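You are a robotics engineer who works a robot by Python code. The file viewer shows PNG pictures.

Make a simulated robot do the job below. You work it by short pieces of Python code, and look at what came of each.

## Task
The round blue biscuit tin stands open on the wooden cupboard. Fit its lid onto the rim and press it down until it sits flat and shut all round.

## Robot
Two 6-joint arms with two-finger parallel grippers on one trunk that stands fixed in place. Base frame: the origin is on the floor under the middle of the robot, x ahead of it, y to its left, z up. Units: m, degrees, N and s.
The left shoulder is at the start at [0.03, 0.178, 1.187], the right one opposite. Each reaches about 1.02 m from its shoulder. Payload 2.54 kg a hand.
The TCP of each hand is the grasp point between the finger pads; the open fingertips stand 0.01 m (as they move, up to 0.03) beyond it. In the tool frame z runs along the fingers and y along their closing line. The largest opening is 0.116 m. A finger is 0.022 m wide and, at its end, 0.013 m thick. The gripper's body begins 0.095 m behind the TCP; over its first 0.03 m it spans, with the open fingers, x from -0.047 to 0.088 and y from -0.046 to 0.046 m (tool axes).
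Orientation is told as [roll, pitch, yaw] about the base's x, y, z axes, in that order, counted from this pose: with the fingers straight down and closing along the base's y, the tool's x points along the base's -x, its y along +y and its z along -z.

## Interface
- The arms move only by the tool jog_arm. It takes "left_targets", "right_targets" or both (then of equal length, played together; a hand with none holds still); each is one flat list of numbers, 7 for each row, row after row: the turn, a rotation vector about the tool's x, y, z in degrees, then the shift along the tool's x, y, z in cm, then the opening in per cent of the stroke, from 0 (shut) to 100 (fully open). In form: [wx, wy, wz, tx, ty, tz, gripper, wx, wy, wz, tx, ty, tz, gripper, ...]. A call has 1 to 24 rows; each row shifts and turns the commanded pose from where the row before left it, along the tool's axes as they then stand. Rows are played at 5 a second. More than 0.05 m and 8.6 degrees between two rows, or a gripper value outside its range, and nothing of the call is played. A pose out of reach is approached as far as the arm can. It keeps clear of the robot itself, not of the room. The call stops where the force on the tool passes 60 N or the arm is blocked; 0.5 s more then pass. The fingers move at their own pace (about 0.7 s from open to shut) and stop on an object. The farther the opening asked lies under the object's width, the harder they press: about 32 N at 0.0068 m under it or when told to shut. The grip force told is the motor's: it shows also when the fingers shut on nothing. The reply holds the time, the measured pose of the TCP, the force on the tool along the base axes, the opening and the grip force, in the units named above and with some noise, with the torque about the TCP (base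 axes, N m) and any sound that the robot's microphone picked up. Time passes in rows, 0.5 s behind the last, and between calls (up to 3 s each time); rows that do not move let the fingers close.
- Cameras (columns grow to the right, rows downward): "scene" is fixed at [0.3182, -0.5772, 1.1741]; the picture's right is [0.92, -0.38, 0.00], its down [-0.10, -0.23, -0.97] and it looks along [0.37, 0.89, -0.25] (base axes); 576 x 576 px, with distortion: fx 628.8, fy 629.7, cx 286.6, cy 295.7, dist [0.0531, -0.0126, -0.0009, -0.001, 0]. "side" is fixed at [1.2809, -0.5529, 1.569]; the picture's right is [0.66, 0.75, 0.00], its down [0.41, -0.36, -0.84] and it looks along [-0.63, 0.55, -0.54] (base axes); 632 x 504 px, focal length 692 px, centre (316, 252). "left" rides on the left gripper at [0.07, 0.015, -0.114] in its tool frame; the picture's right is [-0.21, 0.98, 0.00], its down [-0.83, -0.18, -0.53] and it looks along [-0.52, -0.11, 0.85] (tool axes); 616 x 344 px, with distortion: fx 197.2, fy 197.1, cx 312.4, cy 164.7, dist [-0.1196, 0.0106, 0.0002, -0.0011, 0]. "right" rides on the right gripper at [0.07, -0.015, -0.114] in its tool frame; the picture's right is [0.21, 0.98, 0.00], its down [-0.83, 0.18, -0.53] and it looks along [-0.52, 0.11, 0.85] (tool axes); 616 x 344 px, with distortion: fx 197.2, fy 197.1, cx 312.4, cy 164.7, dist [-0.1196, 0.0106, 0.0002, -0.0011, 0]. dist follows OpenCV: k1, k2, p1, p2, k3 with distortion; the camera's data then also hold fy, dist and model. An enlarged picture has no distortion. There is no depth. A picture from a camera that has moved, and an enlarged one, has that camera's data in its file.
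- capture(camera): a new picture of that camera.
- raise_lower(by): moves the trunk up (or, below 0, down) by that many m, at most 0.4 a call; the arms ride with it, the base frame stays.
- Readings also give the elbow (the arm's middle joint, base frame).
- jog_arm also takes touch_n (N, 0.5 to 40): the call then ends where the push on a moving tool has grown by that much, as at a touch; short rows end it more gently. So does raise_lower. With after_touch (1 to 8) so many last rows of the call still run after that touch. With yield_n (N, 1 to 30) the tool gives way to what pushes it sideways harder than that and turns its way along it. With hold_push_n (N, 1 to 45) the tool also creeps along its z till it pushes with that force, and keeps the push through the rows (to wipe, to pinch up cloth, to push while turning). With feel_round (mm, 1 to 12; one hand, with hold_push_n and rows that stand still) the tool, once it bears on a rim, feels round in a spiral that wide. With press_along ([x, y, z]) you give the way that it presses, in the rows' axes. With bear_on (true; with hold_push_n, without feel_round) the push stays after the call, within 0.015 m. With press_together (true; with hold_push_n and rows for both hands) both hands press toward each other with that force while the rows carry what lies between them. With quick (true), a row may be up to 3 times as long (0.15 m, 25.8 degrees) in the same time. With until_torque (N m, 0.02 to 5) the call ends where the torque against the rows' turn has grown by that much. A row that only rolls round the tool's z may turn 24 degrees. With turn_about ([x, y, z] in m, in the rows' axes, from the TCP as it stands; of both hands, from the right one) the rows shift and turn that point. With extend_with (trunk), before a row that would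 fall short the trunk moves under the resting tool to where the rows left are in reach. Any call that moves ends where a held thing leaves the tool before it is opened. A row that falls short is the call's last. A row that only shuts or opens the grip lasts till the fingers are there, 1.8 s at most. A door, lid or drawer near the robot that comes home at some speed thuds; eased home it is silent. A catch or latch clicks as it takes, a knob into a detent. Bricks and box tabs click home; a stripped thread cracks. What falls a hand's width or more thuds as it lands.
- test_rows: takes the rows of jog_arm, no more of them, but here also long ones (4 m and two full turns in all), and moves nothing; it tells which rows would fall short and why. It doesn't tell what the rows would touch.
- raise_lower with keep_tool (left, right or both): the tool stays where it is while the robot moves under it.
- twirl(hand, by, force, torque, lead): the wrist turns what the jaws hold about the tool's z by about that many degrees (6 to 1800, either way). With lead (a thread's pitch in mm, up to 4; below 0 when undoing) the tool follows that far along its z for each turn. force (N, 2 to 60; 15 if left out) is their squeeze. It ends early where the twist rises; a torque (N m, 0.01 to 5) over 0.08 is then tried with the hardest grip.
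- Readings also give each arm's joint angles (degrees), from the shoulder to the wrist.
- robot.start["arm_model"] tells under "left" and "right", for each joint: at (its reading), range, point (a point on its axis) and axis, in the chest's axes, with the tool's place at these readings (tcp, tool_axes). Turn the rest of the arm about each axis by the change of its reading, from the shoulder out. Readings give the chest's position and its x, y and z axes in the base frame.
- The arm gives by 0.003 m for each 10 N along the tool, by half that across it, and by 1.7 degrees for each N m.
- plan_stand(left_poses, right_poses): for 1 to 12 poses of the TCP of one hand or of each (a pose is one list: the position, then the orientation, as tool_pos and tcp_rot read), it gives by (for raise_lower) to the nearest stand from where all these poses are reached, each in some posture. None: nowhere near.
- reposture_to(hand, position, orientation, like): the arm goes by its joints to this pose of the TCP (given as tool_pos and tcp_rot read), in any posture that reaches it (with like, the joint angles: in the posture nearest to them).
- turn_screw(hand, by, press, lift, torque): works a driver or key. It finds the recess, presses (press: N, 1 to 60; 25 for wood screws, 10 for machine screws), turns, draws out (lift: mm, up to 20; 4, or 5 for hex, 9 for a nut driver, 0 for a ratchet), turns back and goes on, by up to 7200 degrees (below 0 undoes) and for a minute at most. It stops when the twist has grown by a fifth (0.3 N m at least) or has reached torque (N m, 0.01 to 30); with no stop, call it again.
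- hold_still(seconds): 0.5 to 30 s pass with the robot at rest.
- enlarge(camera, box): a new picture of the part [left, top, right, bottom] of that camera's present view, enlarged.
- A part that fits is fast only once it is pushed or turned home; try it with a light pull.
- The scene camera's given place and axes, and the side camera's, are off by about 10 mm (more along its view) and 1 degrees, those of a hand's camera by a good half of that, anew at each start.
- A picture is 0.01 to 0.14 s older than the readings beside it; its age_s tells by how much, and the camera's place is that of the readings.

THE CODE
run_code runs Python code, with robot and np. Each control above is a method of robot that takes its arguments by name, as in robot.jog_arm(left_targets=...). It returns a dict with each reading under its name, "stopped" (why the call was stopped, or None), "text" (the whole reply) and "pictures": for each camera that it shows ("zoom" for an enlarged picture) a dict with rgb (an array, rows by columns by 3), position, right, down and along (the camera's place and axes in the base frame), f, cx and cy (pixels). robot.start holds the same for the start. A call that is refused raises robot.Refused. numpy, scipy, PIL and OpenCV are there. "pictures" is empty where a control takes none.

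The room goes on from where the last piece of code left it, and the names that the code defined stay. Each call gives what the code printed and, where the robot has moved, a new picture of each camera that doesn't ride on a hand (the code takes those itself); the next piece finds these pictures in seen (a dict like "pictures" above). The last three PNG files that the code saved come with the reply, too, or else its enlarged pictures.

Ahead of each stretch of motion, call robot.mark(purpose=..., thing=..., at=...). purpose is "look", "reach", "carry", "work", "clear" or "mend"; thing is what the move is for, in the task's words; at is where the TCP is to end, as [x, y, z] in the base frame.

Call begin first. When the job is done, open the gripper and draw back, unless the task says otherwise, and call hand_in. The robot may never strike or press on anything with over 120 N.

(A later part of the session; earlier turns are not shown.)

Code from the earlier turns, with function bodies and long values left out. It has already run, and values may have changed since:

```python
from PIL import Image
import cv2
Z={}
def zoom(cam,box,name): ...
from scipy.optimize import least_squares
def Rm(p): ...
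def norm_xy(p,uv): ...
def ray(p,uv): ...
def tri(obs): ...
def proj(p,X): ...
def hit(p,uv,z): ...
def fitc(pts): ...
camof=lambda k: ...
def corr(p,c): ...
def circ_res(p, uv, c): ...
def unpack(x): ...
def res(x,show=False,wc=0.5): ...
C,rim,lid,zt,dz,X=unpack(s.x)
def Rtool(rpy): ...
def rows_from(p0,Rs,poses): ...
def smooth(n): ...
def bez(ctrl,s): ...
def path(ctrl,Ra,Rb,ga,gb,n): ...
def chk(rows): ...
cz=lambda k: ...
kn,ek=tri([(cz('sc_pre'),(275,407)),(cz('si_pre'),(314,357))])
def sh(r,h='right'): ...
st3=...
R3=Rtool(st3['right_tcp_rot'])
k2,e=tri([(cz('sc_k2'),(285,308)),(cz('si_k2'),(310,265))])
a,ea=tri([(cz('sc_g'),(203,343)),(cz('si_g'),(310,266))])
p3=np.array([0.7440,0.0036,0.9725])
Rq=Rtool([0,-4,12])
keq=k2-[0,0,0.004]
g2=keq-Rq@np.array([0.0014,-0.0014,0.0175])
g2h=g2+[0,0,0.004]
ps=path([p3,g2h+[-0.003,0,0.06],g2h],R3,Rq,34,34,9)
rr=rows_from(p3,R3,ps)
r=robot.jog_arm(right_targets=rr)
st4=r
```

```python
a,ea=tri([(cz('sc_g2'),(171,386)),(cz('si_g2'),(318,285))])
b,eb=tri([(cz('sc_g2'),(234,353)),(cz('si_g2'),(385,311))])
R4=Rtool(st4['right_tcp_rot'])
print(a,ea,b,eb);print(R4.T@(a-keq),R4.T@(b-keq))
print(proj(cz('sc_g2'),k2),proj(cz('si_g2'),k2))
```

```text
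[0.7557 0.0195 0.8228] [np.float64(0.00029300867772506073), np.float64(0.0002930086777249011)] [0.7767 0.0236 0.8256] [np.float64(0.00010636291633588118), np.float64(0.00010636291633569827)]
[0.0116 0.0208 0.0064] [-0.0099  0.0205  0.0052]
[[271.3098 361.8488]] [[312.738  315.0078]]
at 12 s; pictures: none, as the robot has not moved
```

```python
r=robot.jog_arm(right_targets=[0,0,0,-0.08,-0.1,0.25,28, 0,0,0,0,0,0,15, 0,0,0,0,0,0,15]);sh(r);st5=r
zoom('right',[260,100,380,190],'r_g3');zoom('scene',[395,355,505,465],'sc_g3');zoom('side',[328,345,418,435],'si_g3')
if r['right_grasp_force']>8:
    up=R4.T@np.array([0,0,1.0])
    robot.mark(purpose='carry',thing='lid of the biscuit tin',at=[0.5985,0.151,0.948])
    r=robot.jog_arm(right_targets=[0,0,0,*(up*0.4),15, 0,0,0,*(up*0.6),15, 0,0,0,0,0,0,15, 0,0,0,0,0,0,15]);sh(r);st6=r
    zoom('right',[260,100,380,190],'r_g4');zoom('scene',[395,355,505,465],'sc_g4');zoom('side',[328,345,418,435],'si_g4')
    for n,(u,v) in {'c1':('r_g3','r_g4'),'c2':('sc_g3','sc_g4'),'c3':('si_g3','si_g4')}.items():
        Image.fromarray(np.hstack([Z[u]['rgb'],Z[v]['rgb']])).save(n+'.png')
```

```text
None {'clock': 12.9, 'tool_pos': [0.7703, 0.0025, 0.8492], 'tcp_rot': [0.0, -4.2, 11.9], 'ft_force': [-1.4, 1.1, 2.6], 'moment': [-0.02, 0.06, -0.01], 'width': 0.0209, 'grasp_force': 12.1}
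[]
r_g3 (346, 616, 3) {'position': array([ 0.6974, -0.0285,  0.9597]), 'right': array([-0.4119,  0.9111, -0.0149]), 'down': array([0.7302, 0.3397, 0.5928]), 'along': array([ 0.5452,  0.2332, -0.8052]), 'f': 739.0, 'cx': 277.4, 'cy': 249.8, 'age_s': 0.017}
sc_g3 (576, 576, 3) {'position': array([ 0.3182, -0.5772,  1.1741]), 'right': array([ 0.9233, -0.3842,  0.    ]), 'down': array([-0.0966, -0.2322, -0.9679]), 'along': array([ 0.3718,  0.8936, -0.2515]), 'f': 3308.0, 'cx': -567.4, 'cy': -310.0, 'age_s': 0.036}
si_g3 (504, 632, 3) {'position': array([ 1.2809, -0.5529,  1.569 ]), 'right': array([0.6591, 0.7521, 0.    ]), 'down': array([ 0.4064, -0.3561, -0.8415]), 'along': array([-0.6328,  0.5546, -0.5403]), 'f': 3877.2, 'cx': -3.2, 'cy': -520.8, 'age_s': 0.024}
None {'clock': 13.8, 'tool_pos': [0.7728, 0.0012, 0.8606], 'tcp_rot': [0.1, -4.1, 12.1], 'ft_force': [-0.1, 0.5, -1.4], 'moment': [0.01, 0.01, 0.01], 'width': 0.0209, 'grasp_force': 12.4}
[]
r_g4 (346, 616, 3) {'position': array([ 0.6993, -0.0295,  0.9703]), 'right': array([-0.4116,  0.9112, -0.0153]), 'down': array([0.7307, 0.3399, 0.592 ]), 'along': array([ 0.5446,  0.2325, -0.8058]), 'f': 739.0, 'cx': 277.4, 'cy': 249.8, 'age_s': 0.047}
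sc_g4 (576, 576, 3) {'position': array([ 0.3182, -0.5772,  1.1741]), 'right': array([ 0.9233, -0.3842,  0.    ]), 'down': array([-0.0966, -0.2322, -0.9679]), 'along': array([ 0.3718,  0.8936, -0.2515]), 'f': 3308.0, 'cx': -567.4, 'cy': -310.0, 'age_s': 0.033}
si_g4 (504, 632, 3) {'position': array([ 1.2809, -0.5529,  1.569 ]), 'right': array([0.6591, 0.7521, 0.    ]), 'down': array([ 0.4064, -0.3561, -0.8415]), 'along': array([-0.6328,  0.5546, -0.5403]), 'f': 3877.2, 'cx': -3.2, 'cy': -520.8, 'age_s': 0.02}
at 14 s; pictures: scene, side, c1.png, c2.png, c3.png
```

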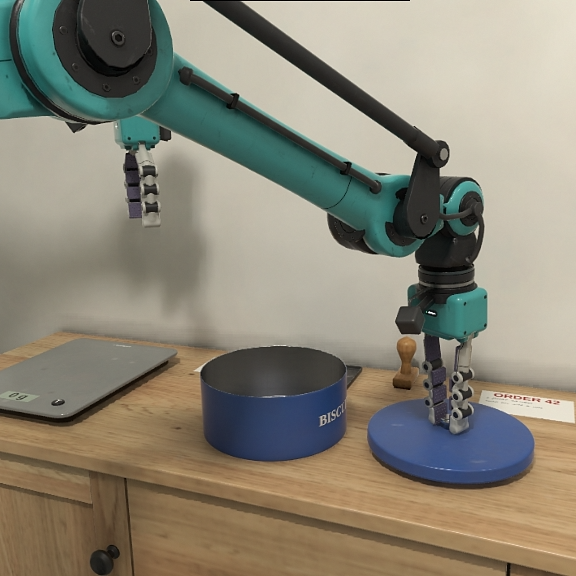

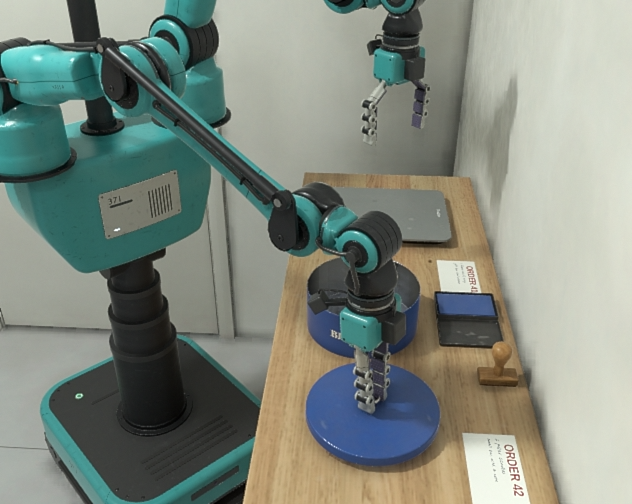

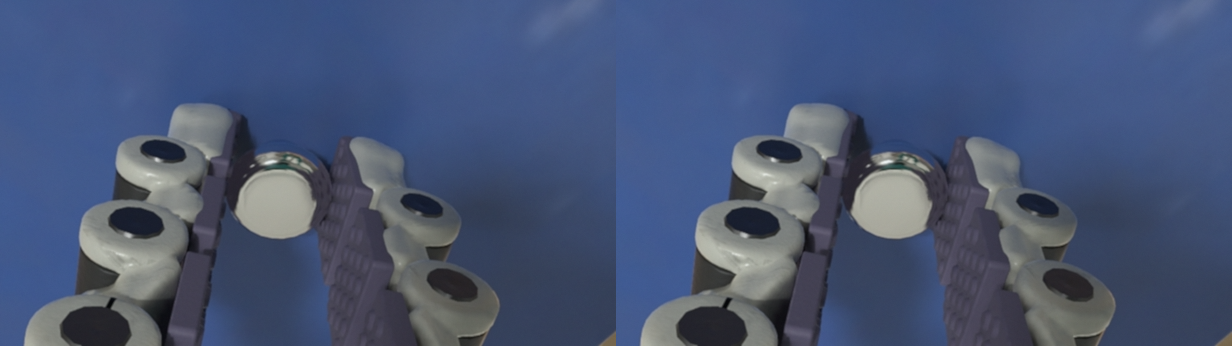

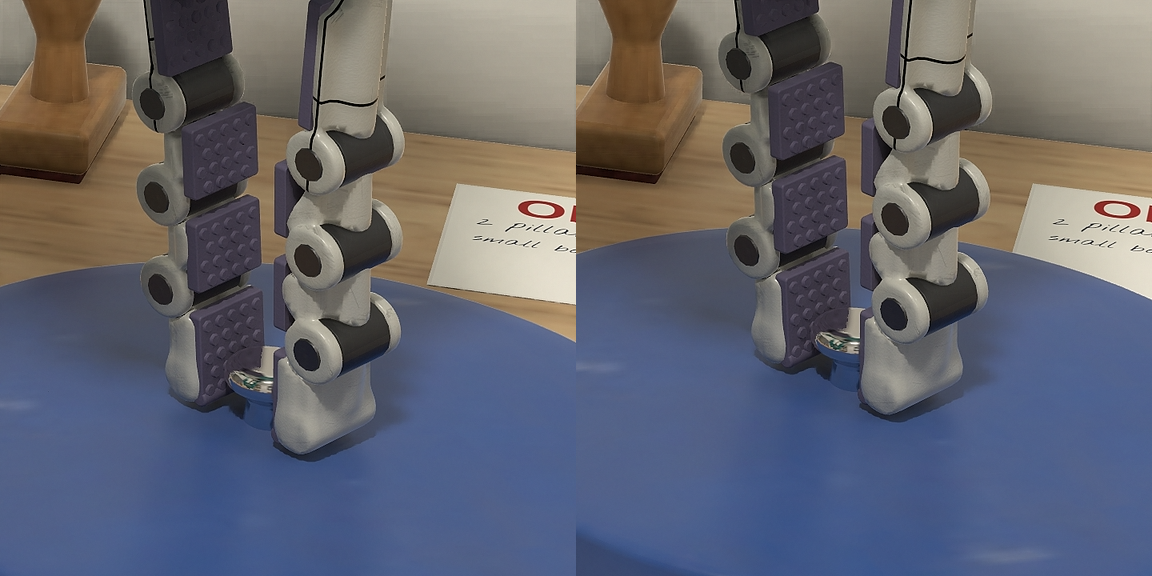

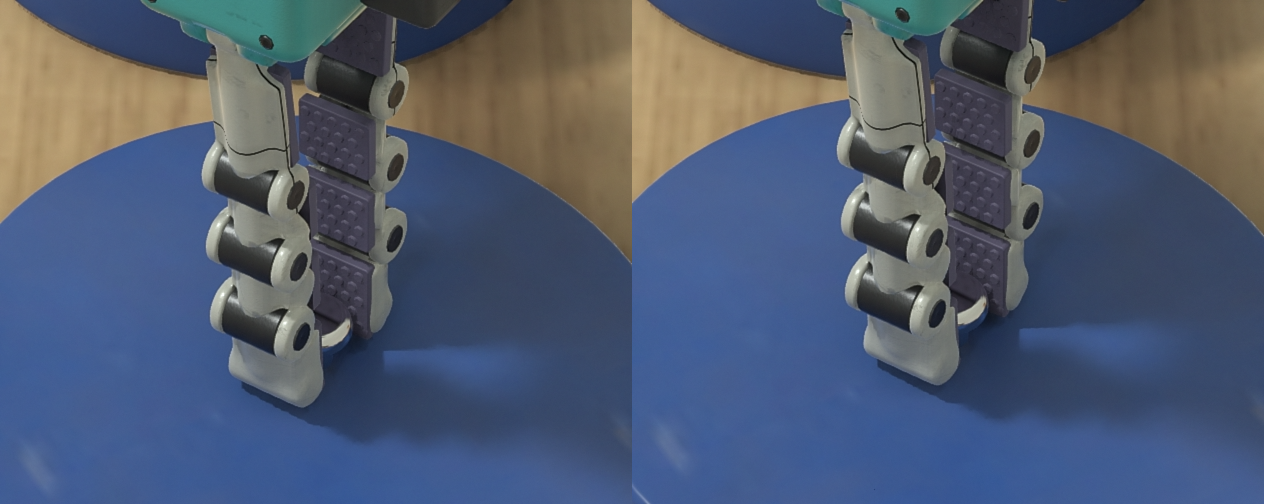

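```python
r=robot.hold_still(seconds=1.0);sh(r)
zoom('right',[260,100,380,190],'r_g5');zoom('scene',[395,355,505,465],'sc_g5');zoom('scene',[362,350,542,530],'sc_l5')
for n,(u,v) in {'c1':('r_g4','r_g5'),'c2':('sc_g4','sc_g5'),'c3':('sc_l2','sc_l5')}.items():
    Image.fromarray(np.hstack([Z[u]['rgb'],Z[v]['rgb']])).save(n+'.png')
```

```text
None {'clock': 14.8, 'tool_pos': [0.7727, 0.0012, 0.8605], 'tcp_rot': [0.1, -4.1, 12.1], 'ft_force': [0.0, 0.9, -1.1], 'moment': [0.0, -0.04, -0.01], 'width': 0.0209, 'grasp_force': 12.0}
[]
r_g5 (346, 616, 3) {'position': array([ 0.6992, -0.0295,  0.9702]), 'right': array([-0.4115,  0.9113, -0.0153]), 'down': array([0.7308, 0.3399, 0.5919]), 'along': array([ 0.5446,  0.2324, -0.8059]), 'f': 739.0, 'cx': 277.4, 'cy': 249.8, 'age_s': 0.044}
sc_g5 (576, 576, 3) {'position': array([ 0.3182, -0.5772,  1.1741]), 'right': array([ 0.9233, -0.3842,  0.    ]), 'down': array([-0.0966, -0.2322, -0.9679]), 'along': array([ 0.3718,  0.8936, -0.2515]), 'f': 3308.0, 'cx': -567.4, 'cy': -310.0, 'age_s': 0.029}
sc_l5 (576, 576, 3) {'position': array([ 0.3182, -0.5772,  1.1741]), 'right': array([ 0.9233, -0.3842,  0.    ]), 'down': array([-0.0966, -0.2322, -0.9679]), 'along': array([ 0.3718,  0.8936, -0.2515]), 'f': 2028.0, 'cx': -241.9, 'cy': -173.9, 'age_s': 0.029}
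at 15 s; pictures: scene, side, c1.png, c2.png, c3.png
```

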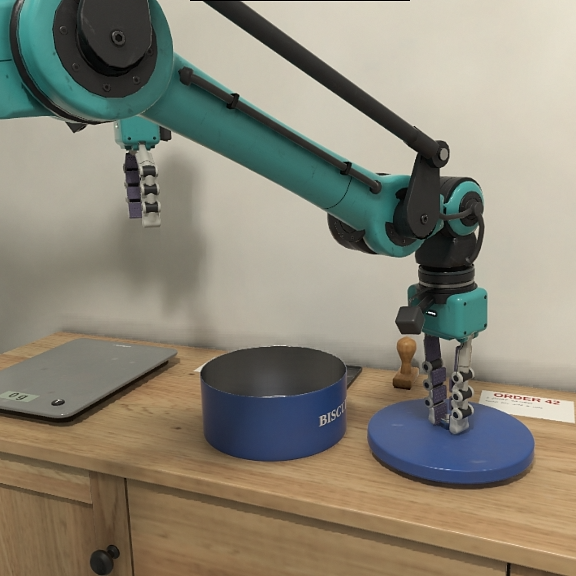

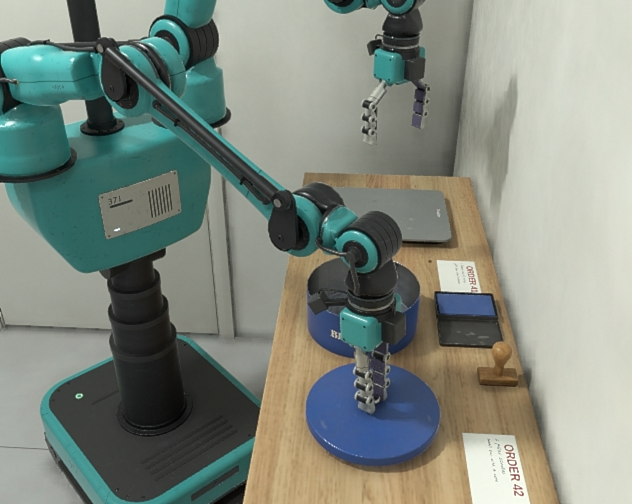

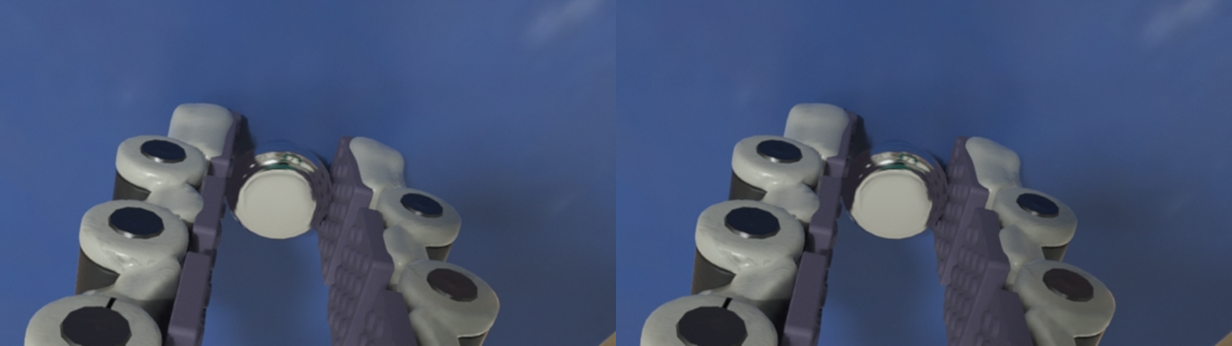

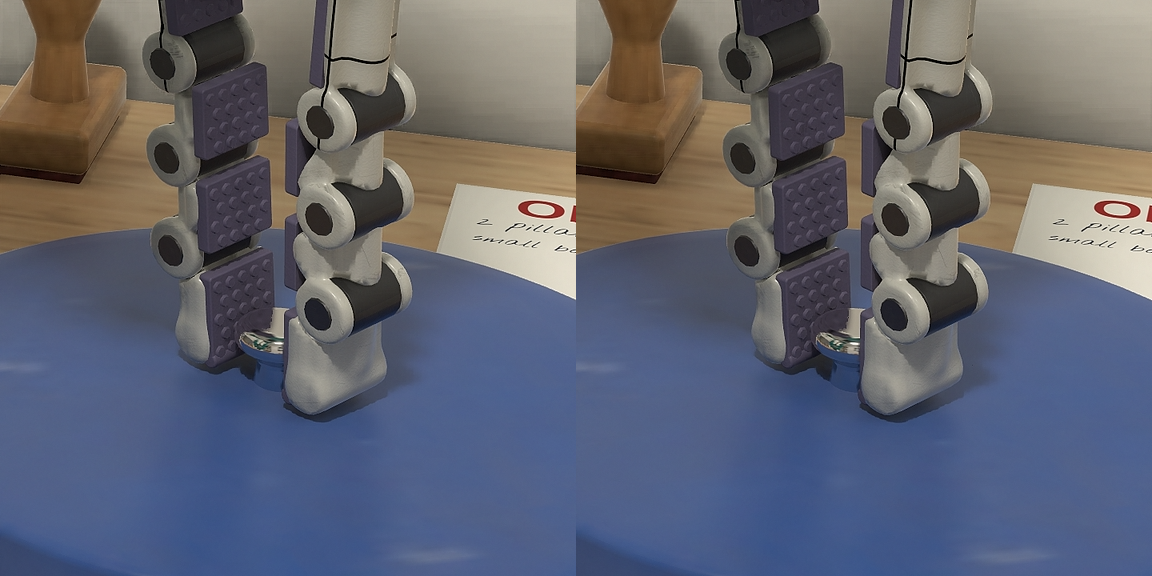

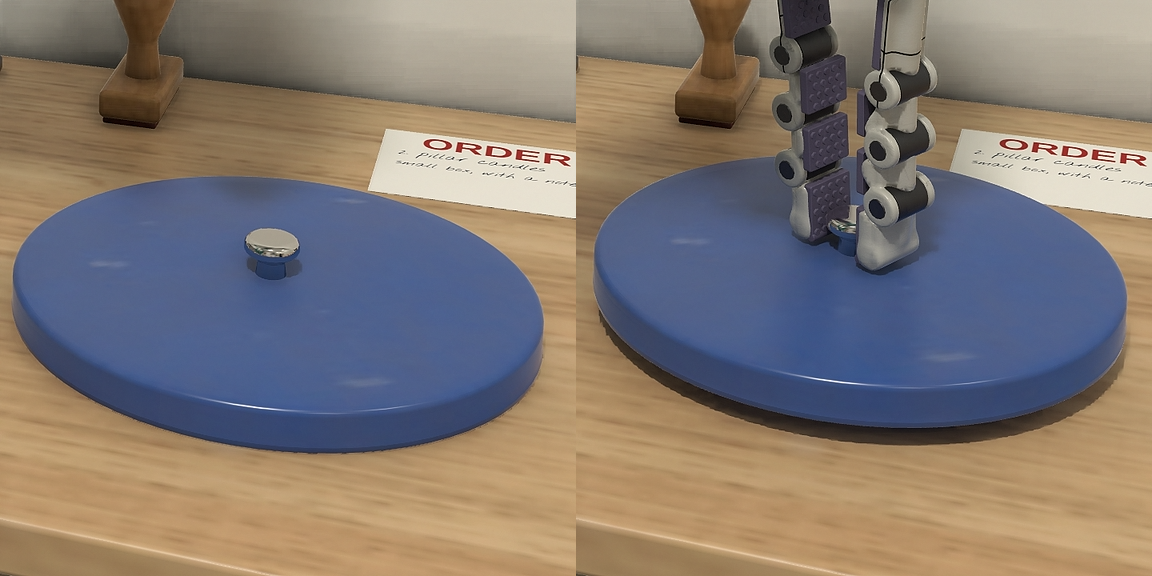

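```python
p6=np.array([0.7727,0.0012,0.8605]);R6=Rtool([0.1,-4.1,12.1])
hover=np.array([rim[0],rim[1]+0.0008,0.9445])
dxy=hover-p6;dxy[2]=0
mid=p6+dxy*0.05;mid[2]=0.948
rr=rows_from(p6,R6,path([p6,p6+[0,0,0.07],mid],R6,R6,15,15,10));print(chk(rr))
rr2=rows_from(mid,R6,path([mid,mid+dxy*0.05+[0,0,0.012],hover-dxy*0.1+[0,0,0.012],hover],R6,R6,15,15,20));print(chk(rr2))
robot.mark(purpose='carry',thing='lid of the biscuit tin',at=[float(v) for v in hover])
r=robot.jog_arm(right_targets=rr);sh(r)
zoom('right',[260,100,380,190],'r_g6')
def knobshift(k,ref='r_g5'):
    T=Z[ref]['rgb'][160:245,238:320];m=cv2.matchTemplate(Z[k]['rgb'][130:275,208:350],T,cv2.TM_CCOEFF_NORMED)
    _,v,_,l=cv2.minMaxLoc(m);return l[0]-30,l[1]-30,v
ks=knobshift('r_g6');print(ks)
if not r['stopped'] and abs(ks[0])<=2 and abs(ks[1])<=2 and ks[2]>0.85:
    r=robot.jog_arm(right_targets=rr2);sh(r);st7=r
    zoom('right',[260,100,380,190],'r_g7');print(knobshift('r_g7'))
    zoom('scene',[185,295,365,475],'sc_h')
    zoom('side',[293,222,433,362],'si_h')
    zoom('left',[160,100,300,220],'l_h')
```

```text
(10, np.float64(6.6731578769026855e-16), np.float64(1.3754245065709412))
(20, np.float64(6.6731578769026855e-16), np.float64(1.7201436687234644))
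None {'clock': 17.2, 'tool_pos': [0.7642, 0.0101, 0.9486], 'tcp_rot': [0.1, -4.1, 12.1], 'ft_force': [0.4, 0.7, -0.9], 'moment': [0.0, -0.01, -0.01], 'width': 0.0209, 'grasp_force': 12.7}
[]
r_g6 (346, 616, 3) {'position': array([ 0.6912, -0.0196,  1.0584]), 'right': array([-0.4125,  0.9108, -0.0171]), 'down': array([0.7299, 0.3416, 0.592 ]), 'along': array([ 0.545 ,  0.2317, -0.8058]), 'f': 739.0, 'cx': 277.4, 'cy': 249.8, 'age_s': 0.035}
(0, 0, 0.9918226599693298)
None {'clock': 21.6, 'tool_pos': [0.5966, 0.1522, 0.9456], 'tcp_rot': [0.1, -3.8, 12.0], 'ft_force': [-0.1, -0.3, -1.5], 'moment': [0.05, -0.02, 0.02], 'width': 0.0209, 'grasp_force': 12.7}
[]
r_g7 (346, 616, 3) {'position': array([0.5252, 0.1212, 1.0548]), 'right': array([-0.4129,  0.9107, -0.0104]), 'down': array([0.7344, 0.3396, 0.5877]), 'along': array([ 0.5388,  0.235 , -0.809 ]), 'f': 739.0, 'cx': 277.4, 'cy': 249.8, 'age_s': 0.036}
(0, 0, 0.9695197939872742)
sc_h (576, 576, 3) {'position': array([ 0.3182, -0.5772,  1.1741]), 'right': array([ 0.9233, -0.3842,  0.    ]), 'down': array([-0.0966, -0.2322, -0.9679]), 'along': array([ 0.3718,  0.8936, -0.2515]), 'f': 2015.2, 'cx': 324.9, 'cy': 3.2, 'age_s': 0.021}
si_h (504, 632, 3) {'position': array([ 1.2809, -0.5529,  1.569 ]), 'right': array([0.6591, 0.7521, 0.    ]), 'down': array([ 0.4064, -0.3561, -0.8415]), 'along': array([-0.6328,  0.5546, -0.5403]), 'f': 2492.5, 'cx': 146.8, 'cy': 108.0, 'age_s': 0.042}
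l_h (346, 616, 3) {'position': array([0.4059, 0.3608, 1.1937]), 'right': array([ 0.2151,  0.9766, -0.0022]), 'down': array([ 0.8276, -0.1811,  0.5313]), 'along': array([ 0.5185, -0.1161, -0.8472]), 'f': 517.3, 'cx': 544.3, 'cy': 187.1, 'age_s': 0.043}
at 22 s; pictures: scene, side, sc_h.png, si_h.png, l_h.png
```

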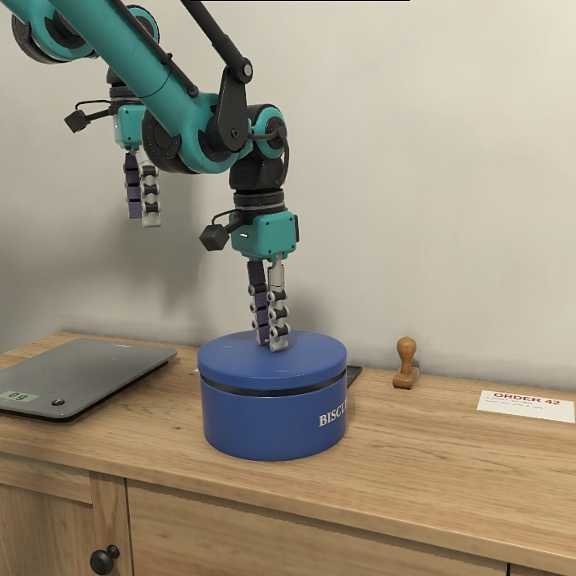

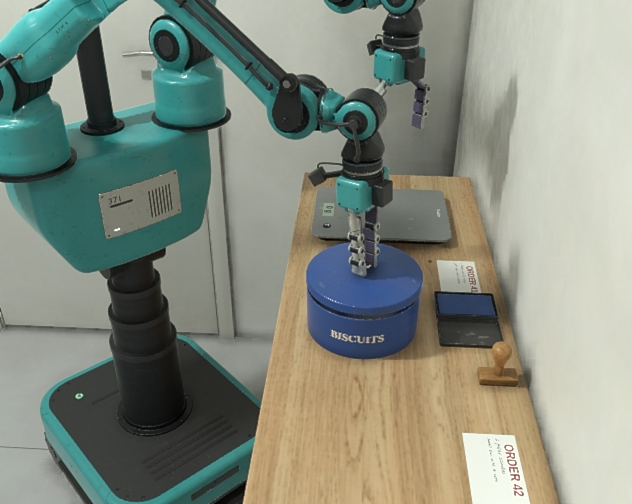

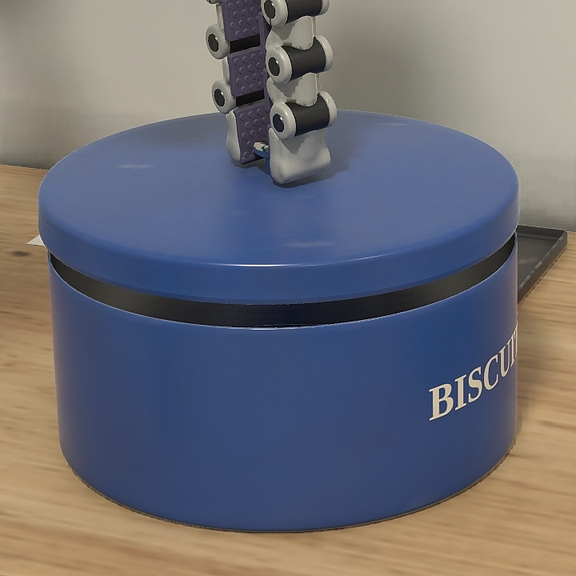

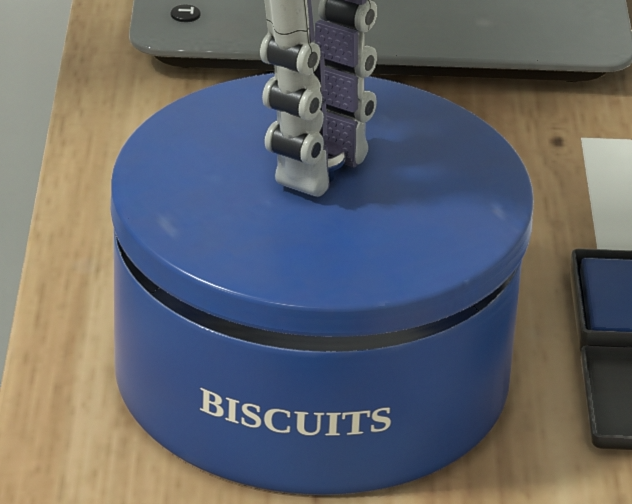

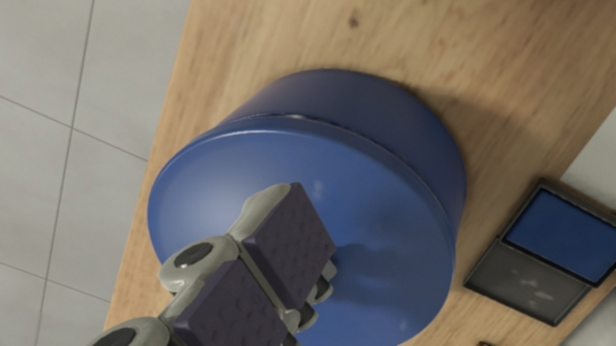

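```python
from scipy.ndimage import map_coordinates,gaussian_filter1d
def circle3(c,ang):
    # c: x,y,z,r,slope_x,slope_y
    u=np.c_[np.cos(ang),np.sin(ang)]*c[3];sl=c[4:6] if len(c)>4 else np.zeros(2)
    return np.c_[c[:2]+u,c[2]+u@sl]
def blue(k):
    im=Z[k]['rgb'].astype(float);return im[...,2]-im[...,0]
def edges(k,c,ang,sign,w=8,thr=2.5):
    p=cz(k);B=blue(k);a=proj(p,circle3(c,ang));t=proj(p,circle3(c,ang+1e-3))-a;t/=np.linalg.norm(t,axis=1)[:,None]
    n=np.c_[t[:,1],-t[:,0]];ctr=proj(p,c[:3]);n*=np.sign(((a-ctr)*n).sum(1))[:,None]
    s=np.arange(-w,w+.01,.25);out=[]
    for ai,ni,ti in zip(a,n,t):
        v=np.mean([map_coordinates(B,(ai+s[:,None]*ni+o*ti).T[::-1],order=1) for o in(-1.5,0,1.5)],0)
        g=gaussian_filter1d(v,3,order=1)*4*sign;i=g.argmax()
        if g[i]>thr and 1<i<len(s)-2: out.append(ai+s[i]*ni)
    return np.array(out)
def cres(k,uv,c):
    ang=np.linspace(0,2*np.pi,1441);a=proj(cz(k),circle3(c,ang));t=np.gradient(a,axis=0);t/=np.linalg.norm(t,axis=1)[:,None]
    i=np.linalg.norm(uv[:,None]-a[None],axis=2).argmin(1);e=uv-a[i];return e[:,0]*t[i,1]-e[:,1]*t[i,0]
def az(k,c): d=cz(k)['position']-c[:3];return np.arctan2(d[1],d[0])
def draw(k,ptsl,circs,name,sc=2):
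    im=cv2.resize(Z[k]['rgb'],None,fx=sc,fy=sc,interpolation=cv2.INTER_CUBIC)
    for pts,col in zip(ptsl,[(255,0,0),(0,255,0),(255,255,0)]):
        for q in pts: cv2.circle(im,tuple(int(round(v)) for v in (q+.5)*sc-.5),1,col,-1)
    for c in circs:
        for q in proj(cz(k),circle3(c,np.linspace(0,6.283,120))): cv2.circle(im,tuple(int(round(v)) for v in (q+.5)*sc-.5),0,(255,255,255),-1)
    Image.fromarray(im).save(name)
rimc=np.r_[rim,0,0];lb=np.array([0.598,0.152,0.8955,0.099,0,0])
for it,w in enumerate([9,5,3]):
    Er={k:edges(k,rimc,az(k,rimc)+np.radians(np.linspace(-72,72,70)),1,w) for k in['sc_h','si_h']}
    El={k:edges(k,lb,az(k,lb)+np.radians(np.linspace(-82,82,80)),-1,w) for k in['sc_h','si_h']}
    s1=least_squares(lambda c:np.concatenate([cres(k,v,np.r_[c,0,0]) for k,v in Er.items()]),rimc[:4],x_scale=.001,loss='soft_l1',f_scale=.4,diff_step=1e-5);rimc=np.r_[s1.x,0,0]
    s2=least_squares(lambda c:np.concatenate([cres(k,v,c) for k,v in El.items()]),lb,x_scale=.001,loss='soft_l1',f_scale=.4);lb=s2.x
    print(rimc,s1.fun.std(),lb,s2.fun.std())
for k in Er: draw(k,[Er[k],El[k]],[rimc,lb],k+'_fit.png')
```

```text
[0.5986 0.1497 0.8856 0.097  0.     0.    ] 0.2774096689696336 [ 0.5983  0.1513  0.8958  0.0996 -0.0048  0.0033] 1.153527658123254
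[0.5986 0.1497 0.8856 0.097  0.     0.    ] 0.2569426475604729 [ 0.5983  0.1514  0.8958  0.0995 -0.0049  0.0037] 0.7446726728073256
[0.5986 0.1498 0.8856 0.097  0.     0.    ] 0.25309277920788464 [ 0.5983  0.1514  0.8957  0.0995 -0.0052  0.0035] 0.5404189427461703
at 22 s; pictures: sc_h_fit.png, si_h_fit.png
```

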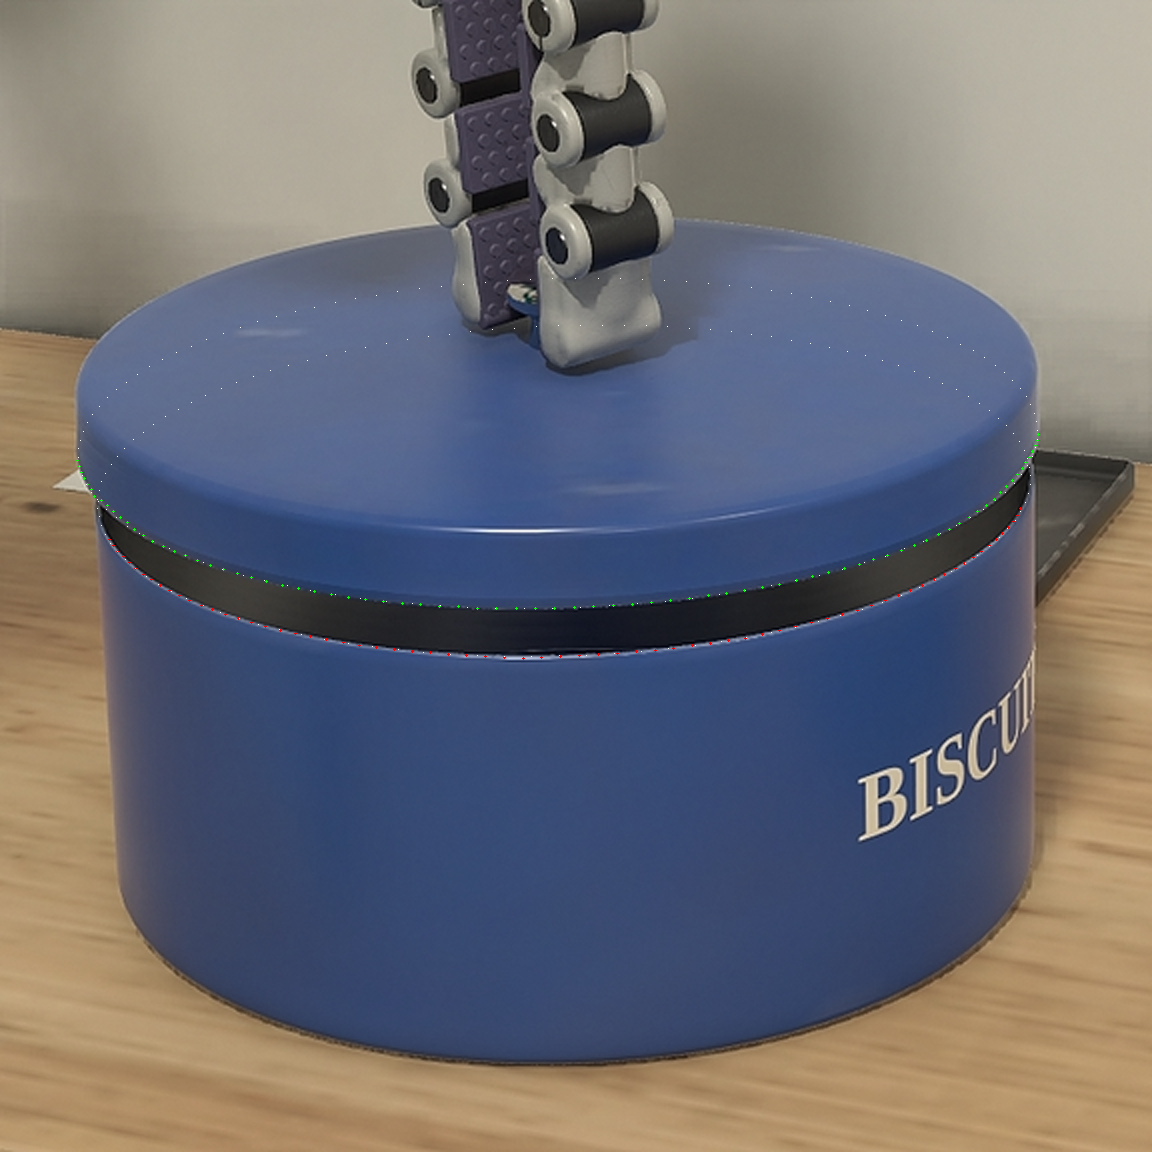

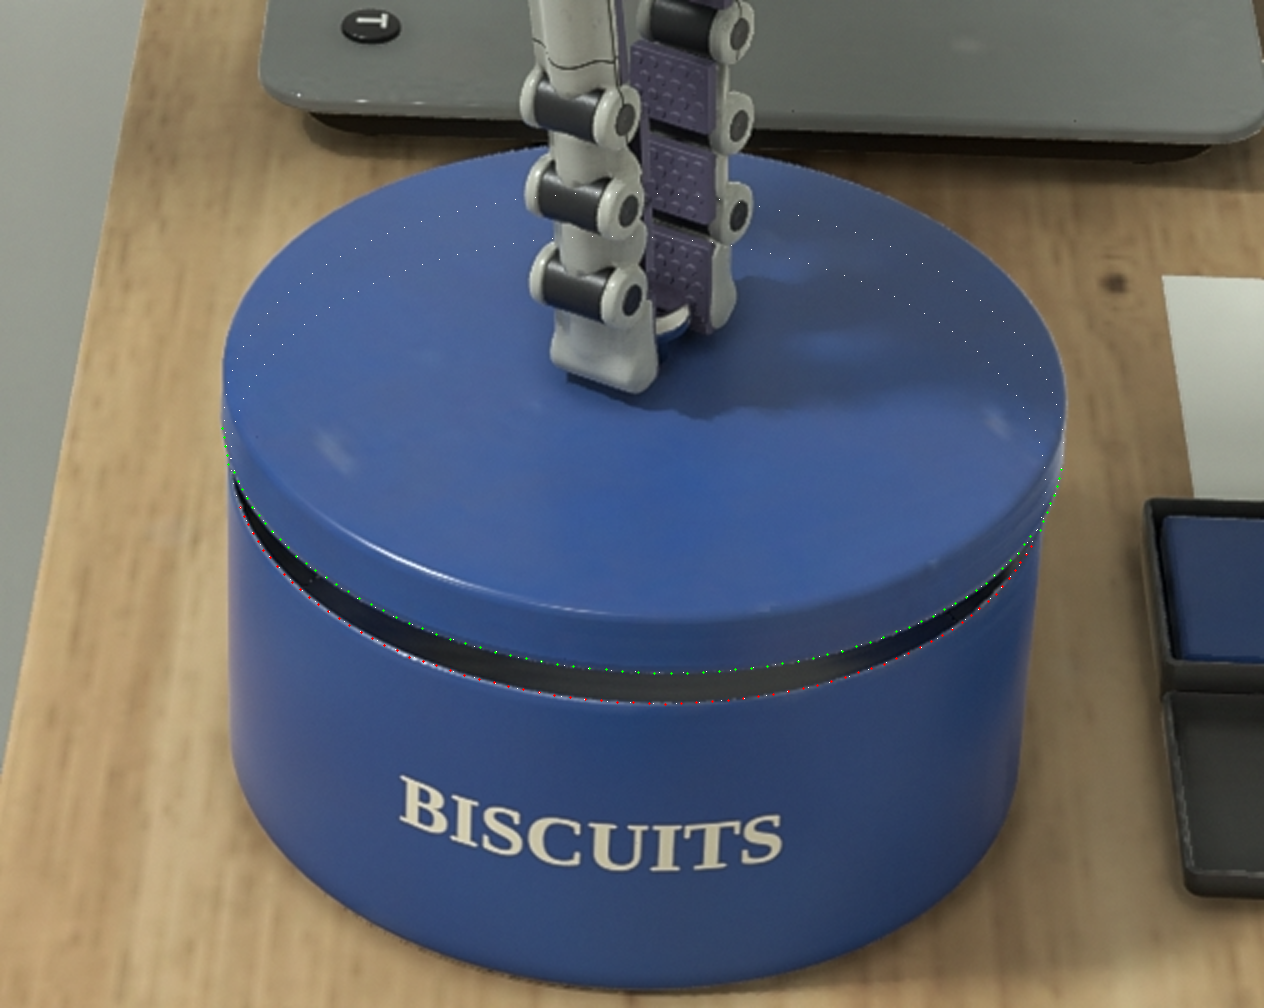

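```python
def rel(R,d,w=(0,0,0),g=15,n=1):
    out=[];s=np.diff(np.r_[0,smooth(n)])
    for f in s: out+=[*(R.T@np.array(w,float)*f),*(R.T@np.array(d,float)*100*f),g]
    return [float(v) for v in out]
R7=Rtool(st7['right_tcp_rot'])
robot.mark(purpose='carry',thing='lid of the biscuit tin',at=[0.598,0.150,0.933])
r=robot.jog_arm(right_targets=rel(R7,[0.0001,-0.0014,-0.0072],[-0.15,-0.28,0],n=3));sh(r);st8=r
def measure(lb,ws=(4,3,2.5)):
    zoom('scene',[185,295,365,475],'sc_h');zoom('side',[293,222,433,362],'si_h')
    for w in ws:
        El={k:edges(k,lb,az(k,lb)+np.radians(np.linspace(-86,86,90)),-1,w) for k in['sc_h','si_h']}
        s2=least_squares(lambda c:np.r_[np.concatenate([cres(k,v,c) for k,v in El.items()]),(c[3]-0.0995)*2e4],lb,x_scale=.001,loss='soft_l1',f_scale=.4);lb=s2.x
    print(lb,(lb-rimc)*1000,s2.fun.std())
    for k in El: draw(k,[[],El[k]],[],k+'_fit.png')
    return lb
lb2=measure(lb+[0.0003,-0.0016,-0.0072,0,0.005,-0.003])
```

```text
None {'clock': 22.5, 'tool_pos': [0.5961, 0.151, 0.9377], 'tcp_rot': [-0.2, -4.1, 12.0], 'ft_force': [-0.8, 0.0, -0.9], 'moment': [0.0, -0.02, 0.01], 'width': 0.0209, 'grasp_force': 12.5}
[]
sc_h (576, 576, 3) {'position': array([ 0.3182, -0.5772,  1.1741]), 'right': array([ 0.9233, -0.3842,  0.    ]), 'down': array([-0.0966, -0.2322, -0.9679]), 'along': array([ 0.3718,  0.8936, -0.2515]), 'f': 2015.2, 'cx': 324.9, 'cy': 3.2, 'age_s': 0.018}
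si_h (504, 632, 3) {'position': array([ 1.2809, -0.5529,  1.569 ]), 'right': array([0.6591, 0.7521, 0.    ]), 'down': array([ 0.4064, -0.3561, -0.8415]), 'along': array([-0.6328,  0.5546, -0.5403]), 'f': 2492.5, 'cx': 146.8, 'cy': 108.0, 'age_s': 0.039}
[0.598  0.1505 0.8891 0.0995 0.0014 0.0063] [-0.5905  0.7886  3.4546  2.4981  1.3738  6.2781] 0.639846669708038
at 22 s; pictures: scene, side, si_h.png, sc_h_fit.png, si_h_fit.png
```

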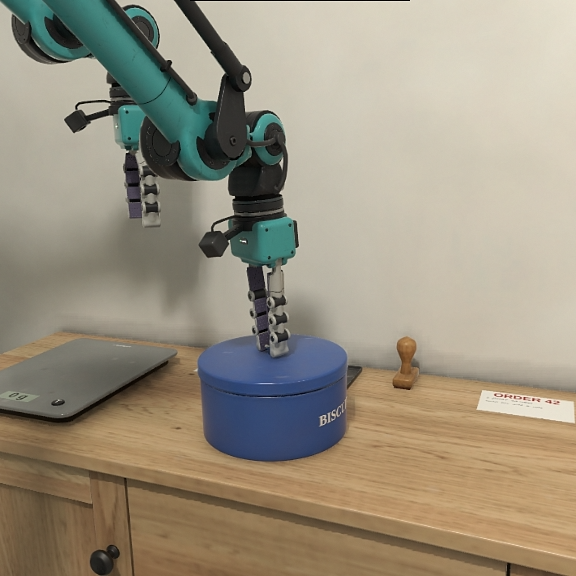

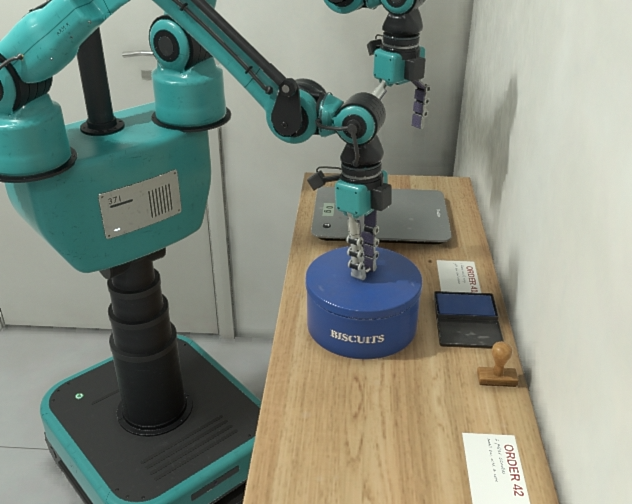

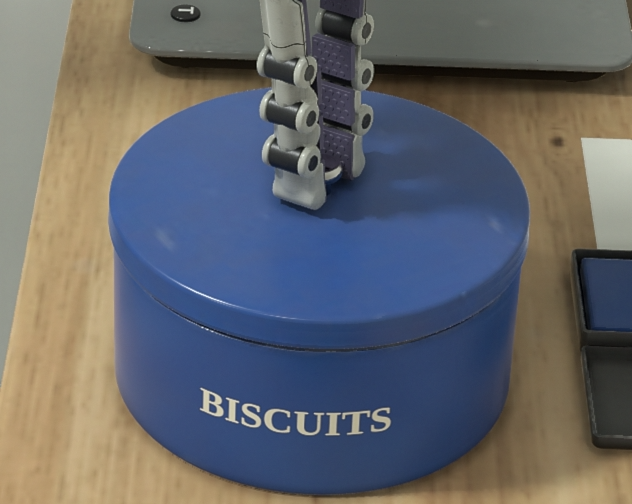

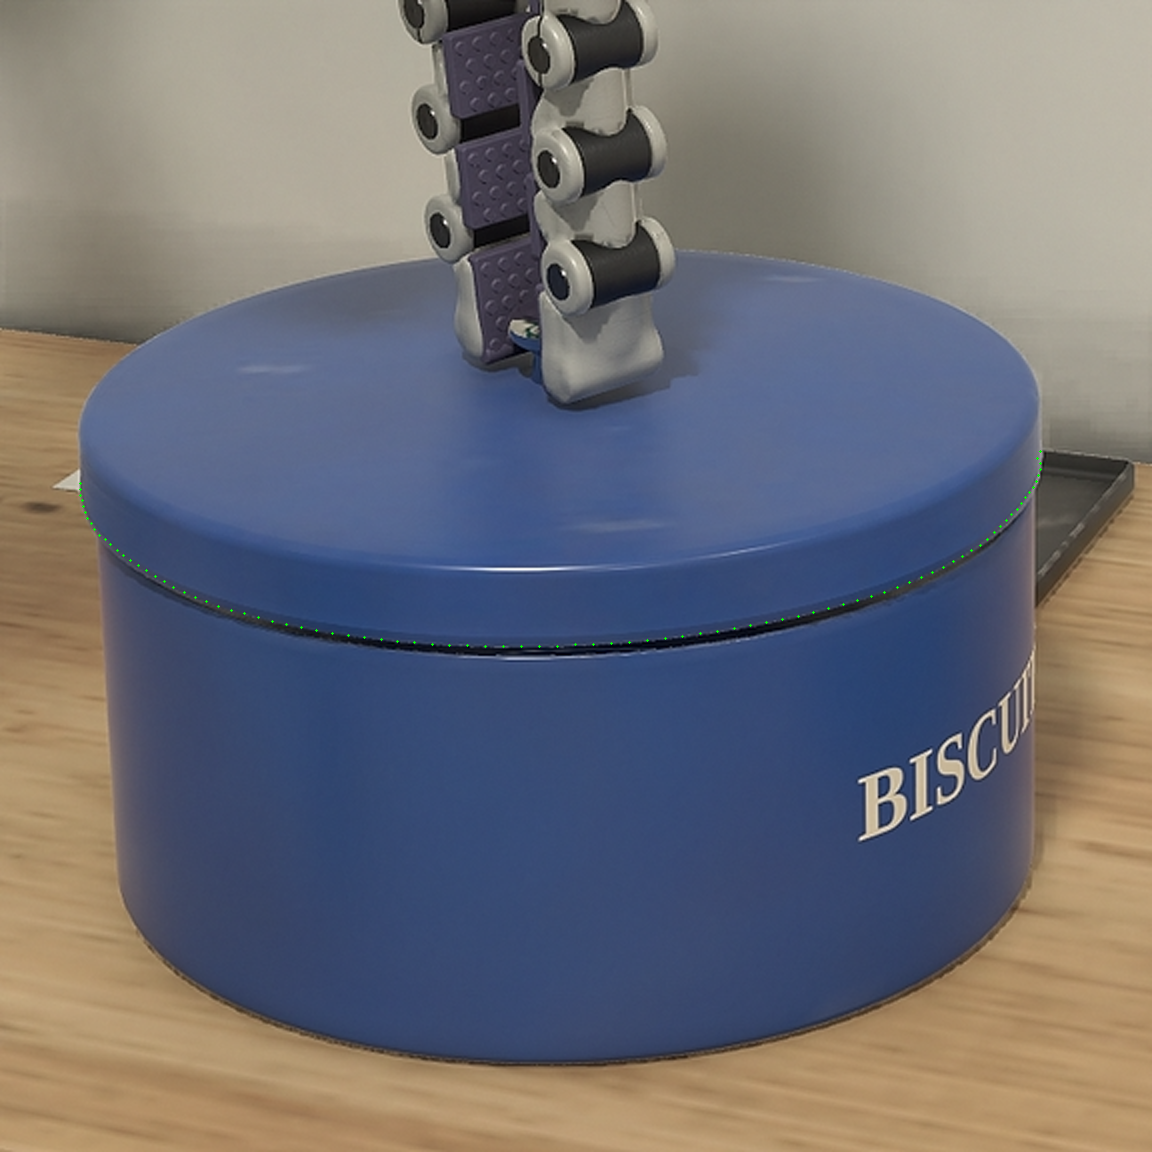

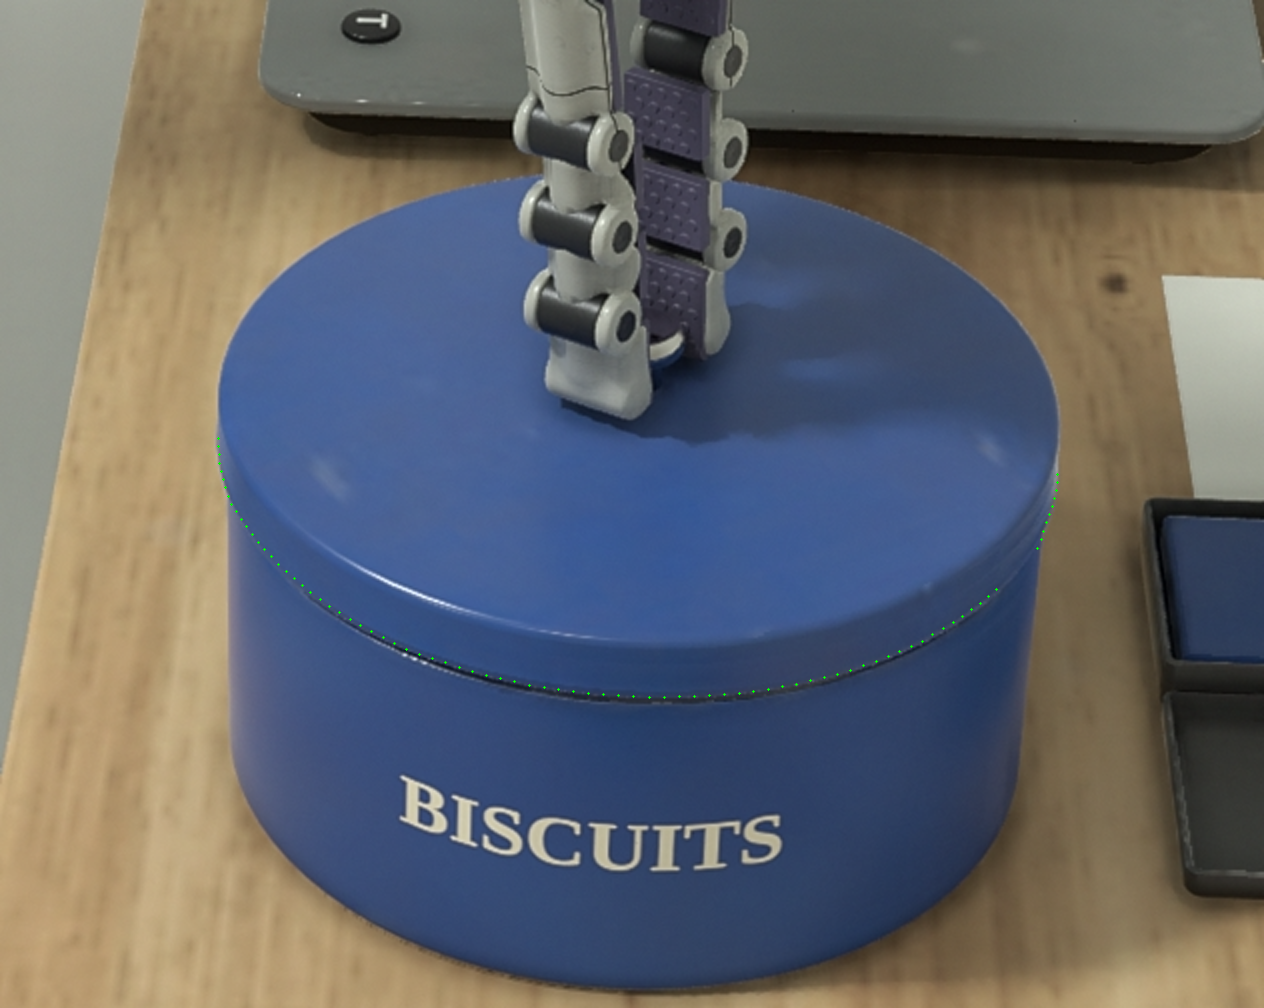

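```python
R8=Rtool(st8['right_tcp_rot'])
robot.mark(purpose='carry',thing='lid onto the rim of the tin',at=[0.598,0.150,0.925])
rows=rel(R8,[0.0007,-0.0007,-0.0012])+rel(R8,[0,0,-0.0015])*11
r=robot.jog_arm(right_targets=rows,touch_n=5);sh(r);st9=r
zoom('right',[260,100,380,190],'r_g8');print(knobshift('r_g8'))
zoom('scene',[185,295,365,475],'sc_h2');zoom('side',[293,222,433,362],'si_h2');zoom('left',[160,100,300,220],'l_h2')
```

```text
stopped in row 12 (right hand): the force on the tool changed by as much as was asked; the commanded pose now lies on the row's line, as far along as the tool got {'clock': 25.6, 'tool_pos': [0.5992, 0.1511, 0.9222], 'tcp_rot': [-0.2, -4.1, 12.0], 'ft_force': [-1.7, 0.0, 0.4], 'moment': [-0.01, 0.03, -0.01], 'width': 0.0209, 'grasp_force': 12.2}
["stopped in row 12 (right hand): the force on the tool changed by as much as was asked; the commanded pose now lies on the row's line, as far along as the tool got"]
r_g8 (346, 616, 3) {'position': array([0.5259, 0.1195, 1.0328]), 'right': array([-0.4131,  0.9105, -0.0195]), 'down': array([0.7297, 0.3438, 0.591 ]), 'along': array([ 0.5447,  0.23  , -0.8064]), 'f': 739.0, 'cx': 277.4, 'cy': 249.8, 'age_s': 0.048}
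(0, 0, 0.9685784578323364)
sc_h2 (576, 576, 3) {'position': array([ 0.3182, -0.5772,  1.1741]), 'right': array([ 0.9233, -0.3842,  0.    ]), 'down': array([-0.0966, -0.2322, -0.9679]), 'along': array([ 0.3718,  0.8936, -0.2515]), 'f': 2015.2, 'cx': 324.9, 'cy': 3.2, 'age_s': 0.033}
si_h2 (504, 632, 3) {'position': array([ 1.2809, -0.5529,  1.569 ]), 'right': array([0.6591, 0.7521, 0.    ]), 'down': array([ 0.4064, -0.3561, -0.8415]), 'along': array([-0.6328,  0.5546, -0.5403]), 'f': 2492.5, 'cx': 146.8, 'cy': 108.0, 'age_s': 0.021}
l_h2 (346, 616, 3) {'position': array([0.4058, 0.3607, 1.1937]), 'right': array([ 0.215 ,  0.9766, -0.0022]), 'down': array([ 0.8275, -0.1811,  0.5314]), 'along': array([ 0.5186, -0.116 , -0.8471]), 'f': 517.3, 'cx': 544.3, 'cy': 187.1, 'age_s': 0.022}
at 26 s; pictures: scene, side, sc_h2.png, si_h2.png, l_h2.png
```

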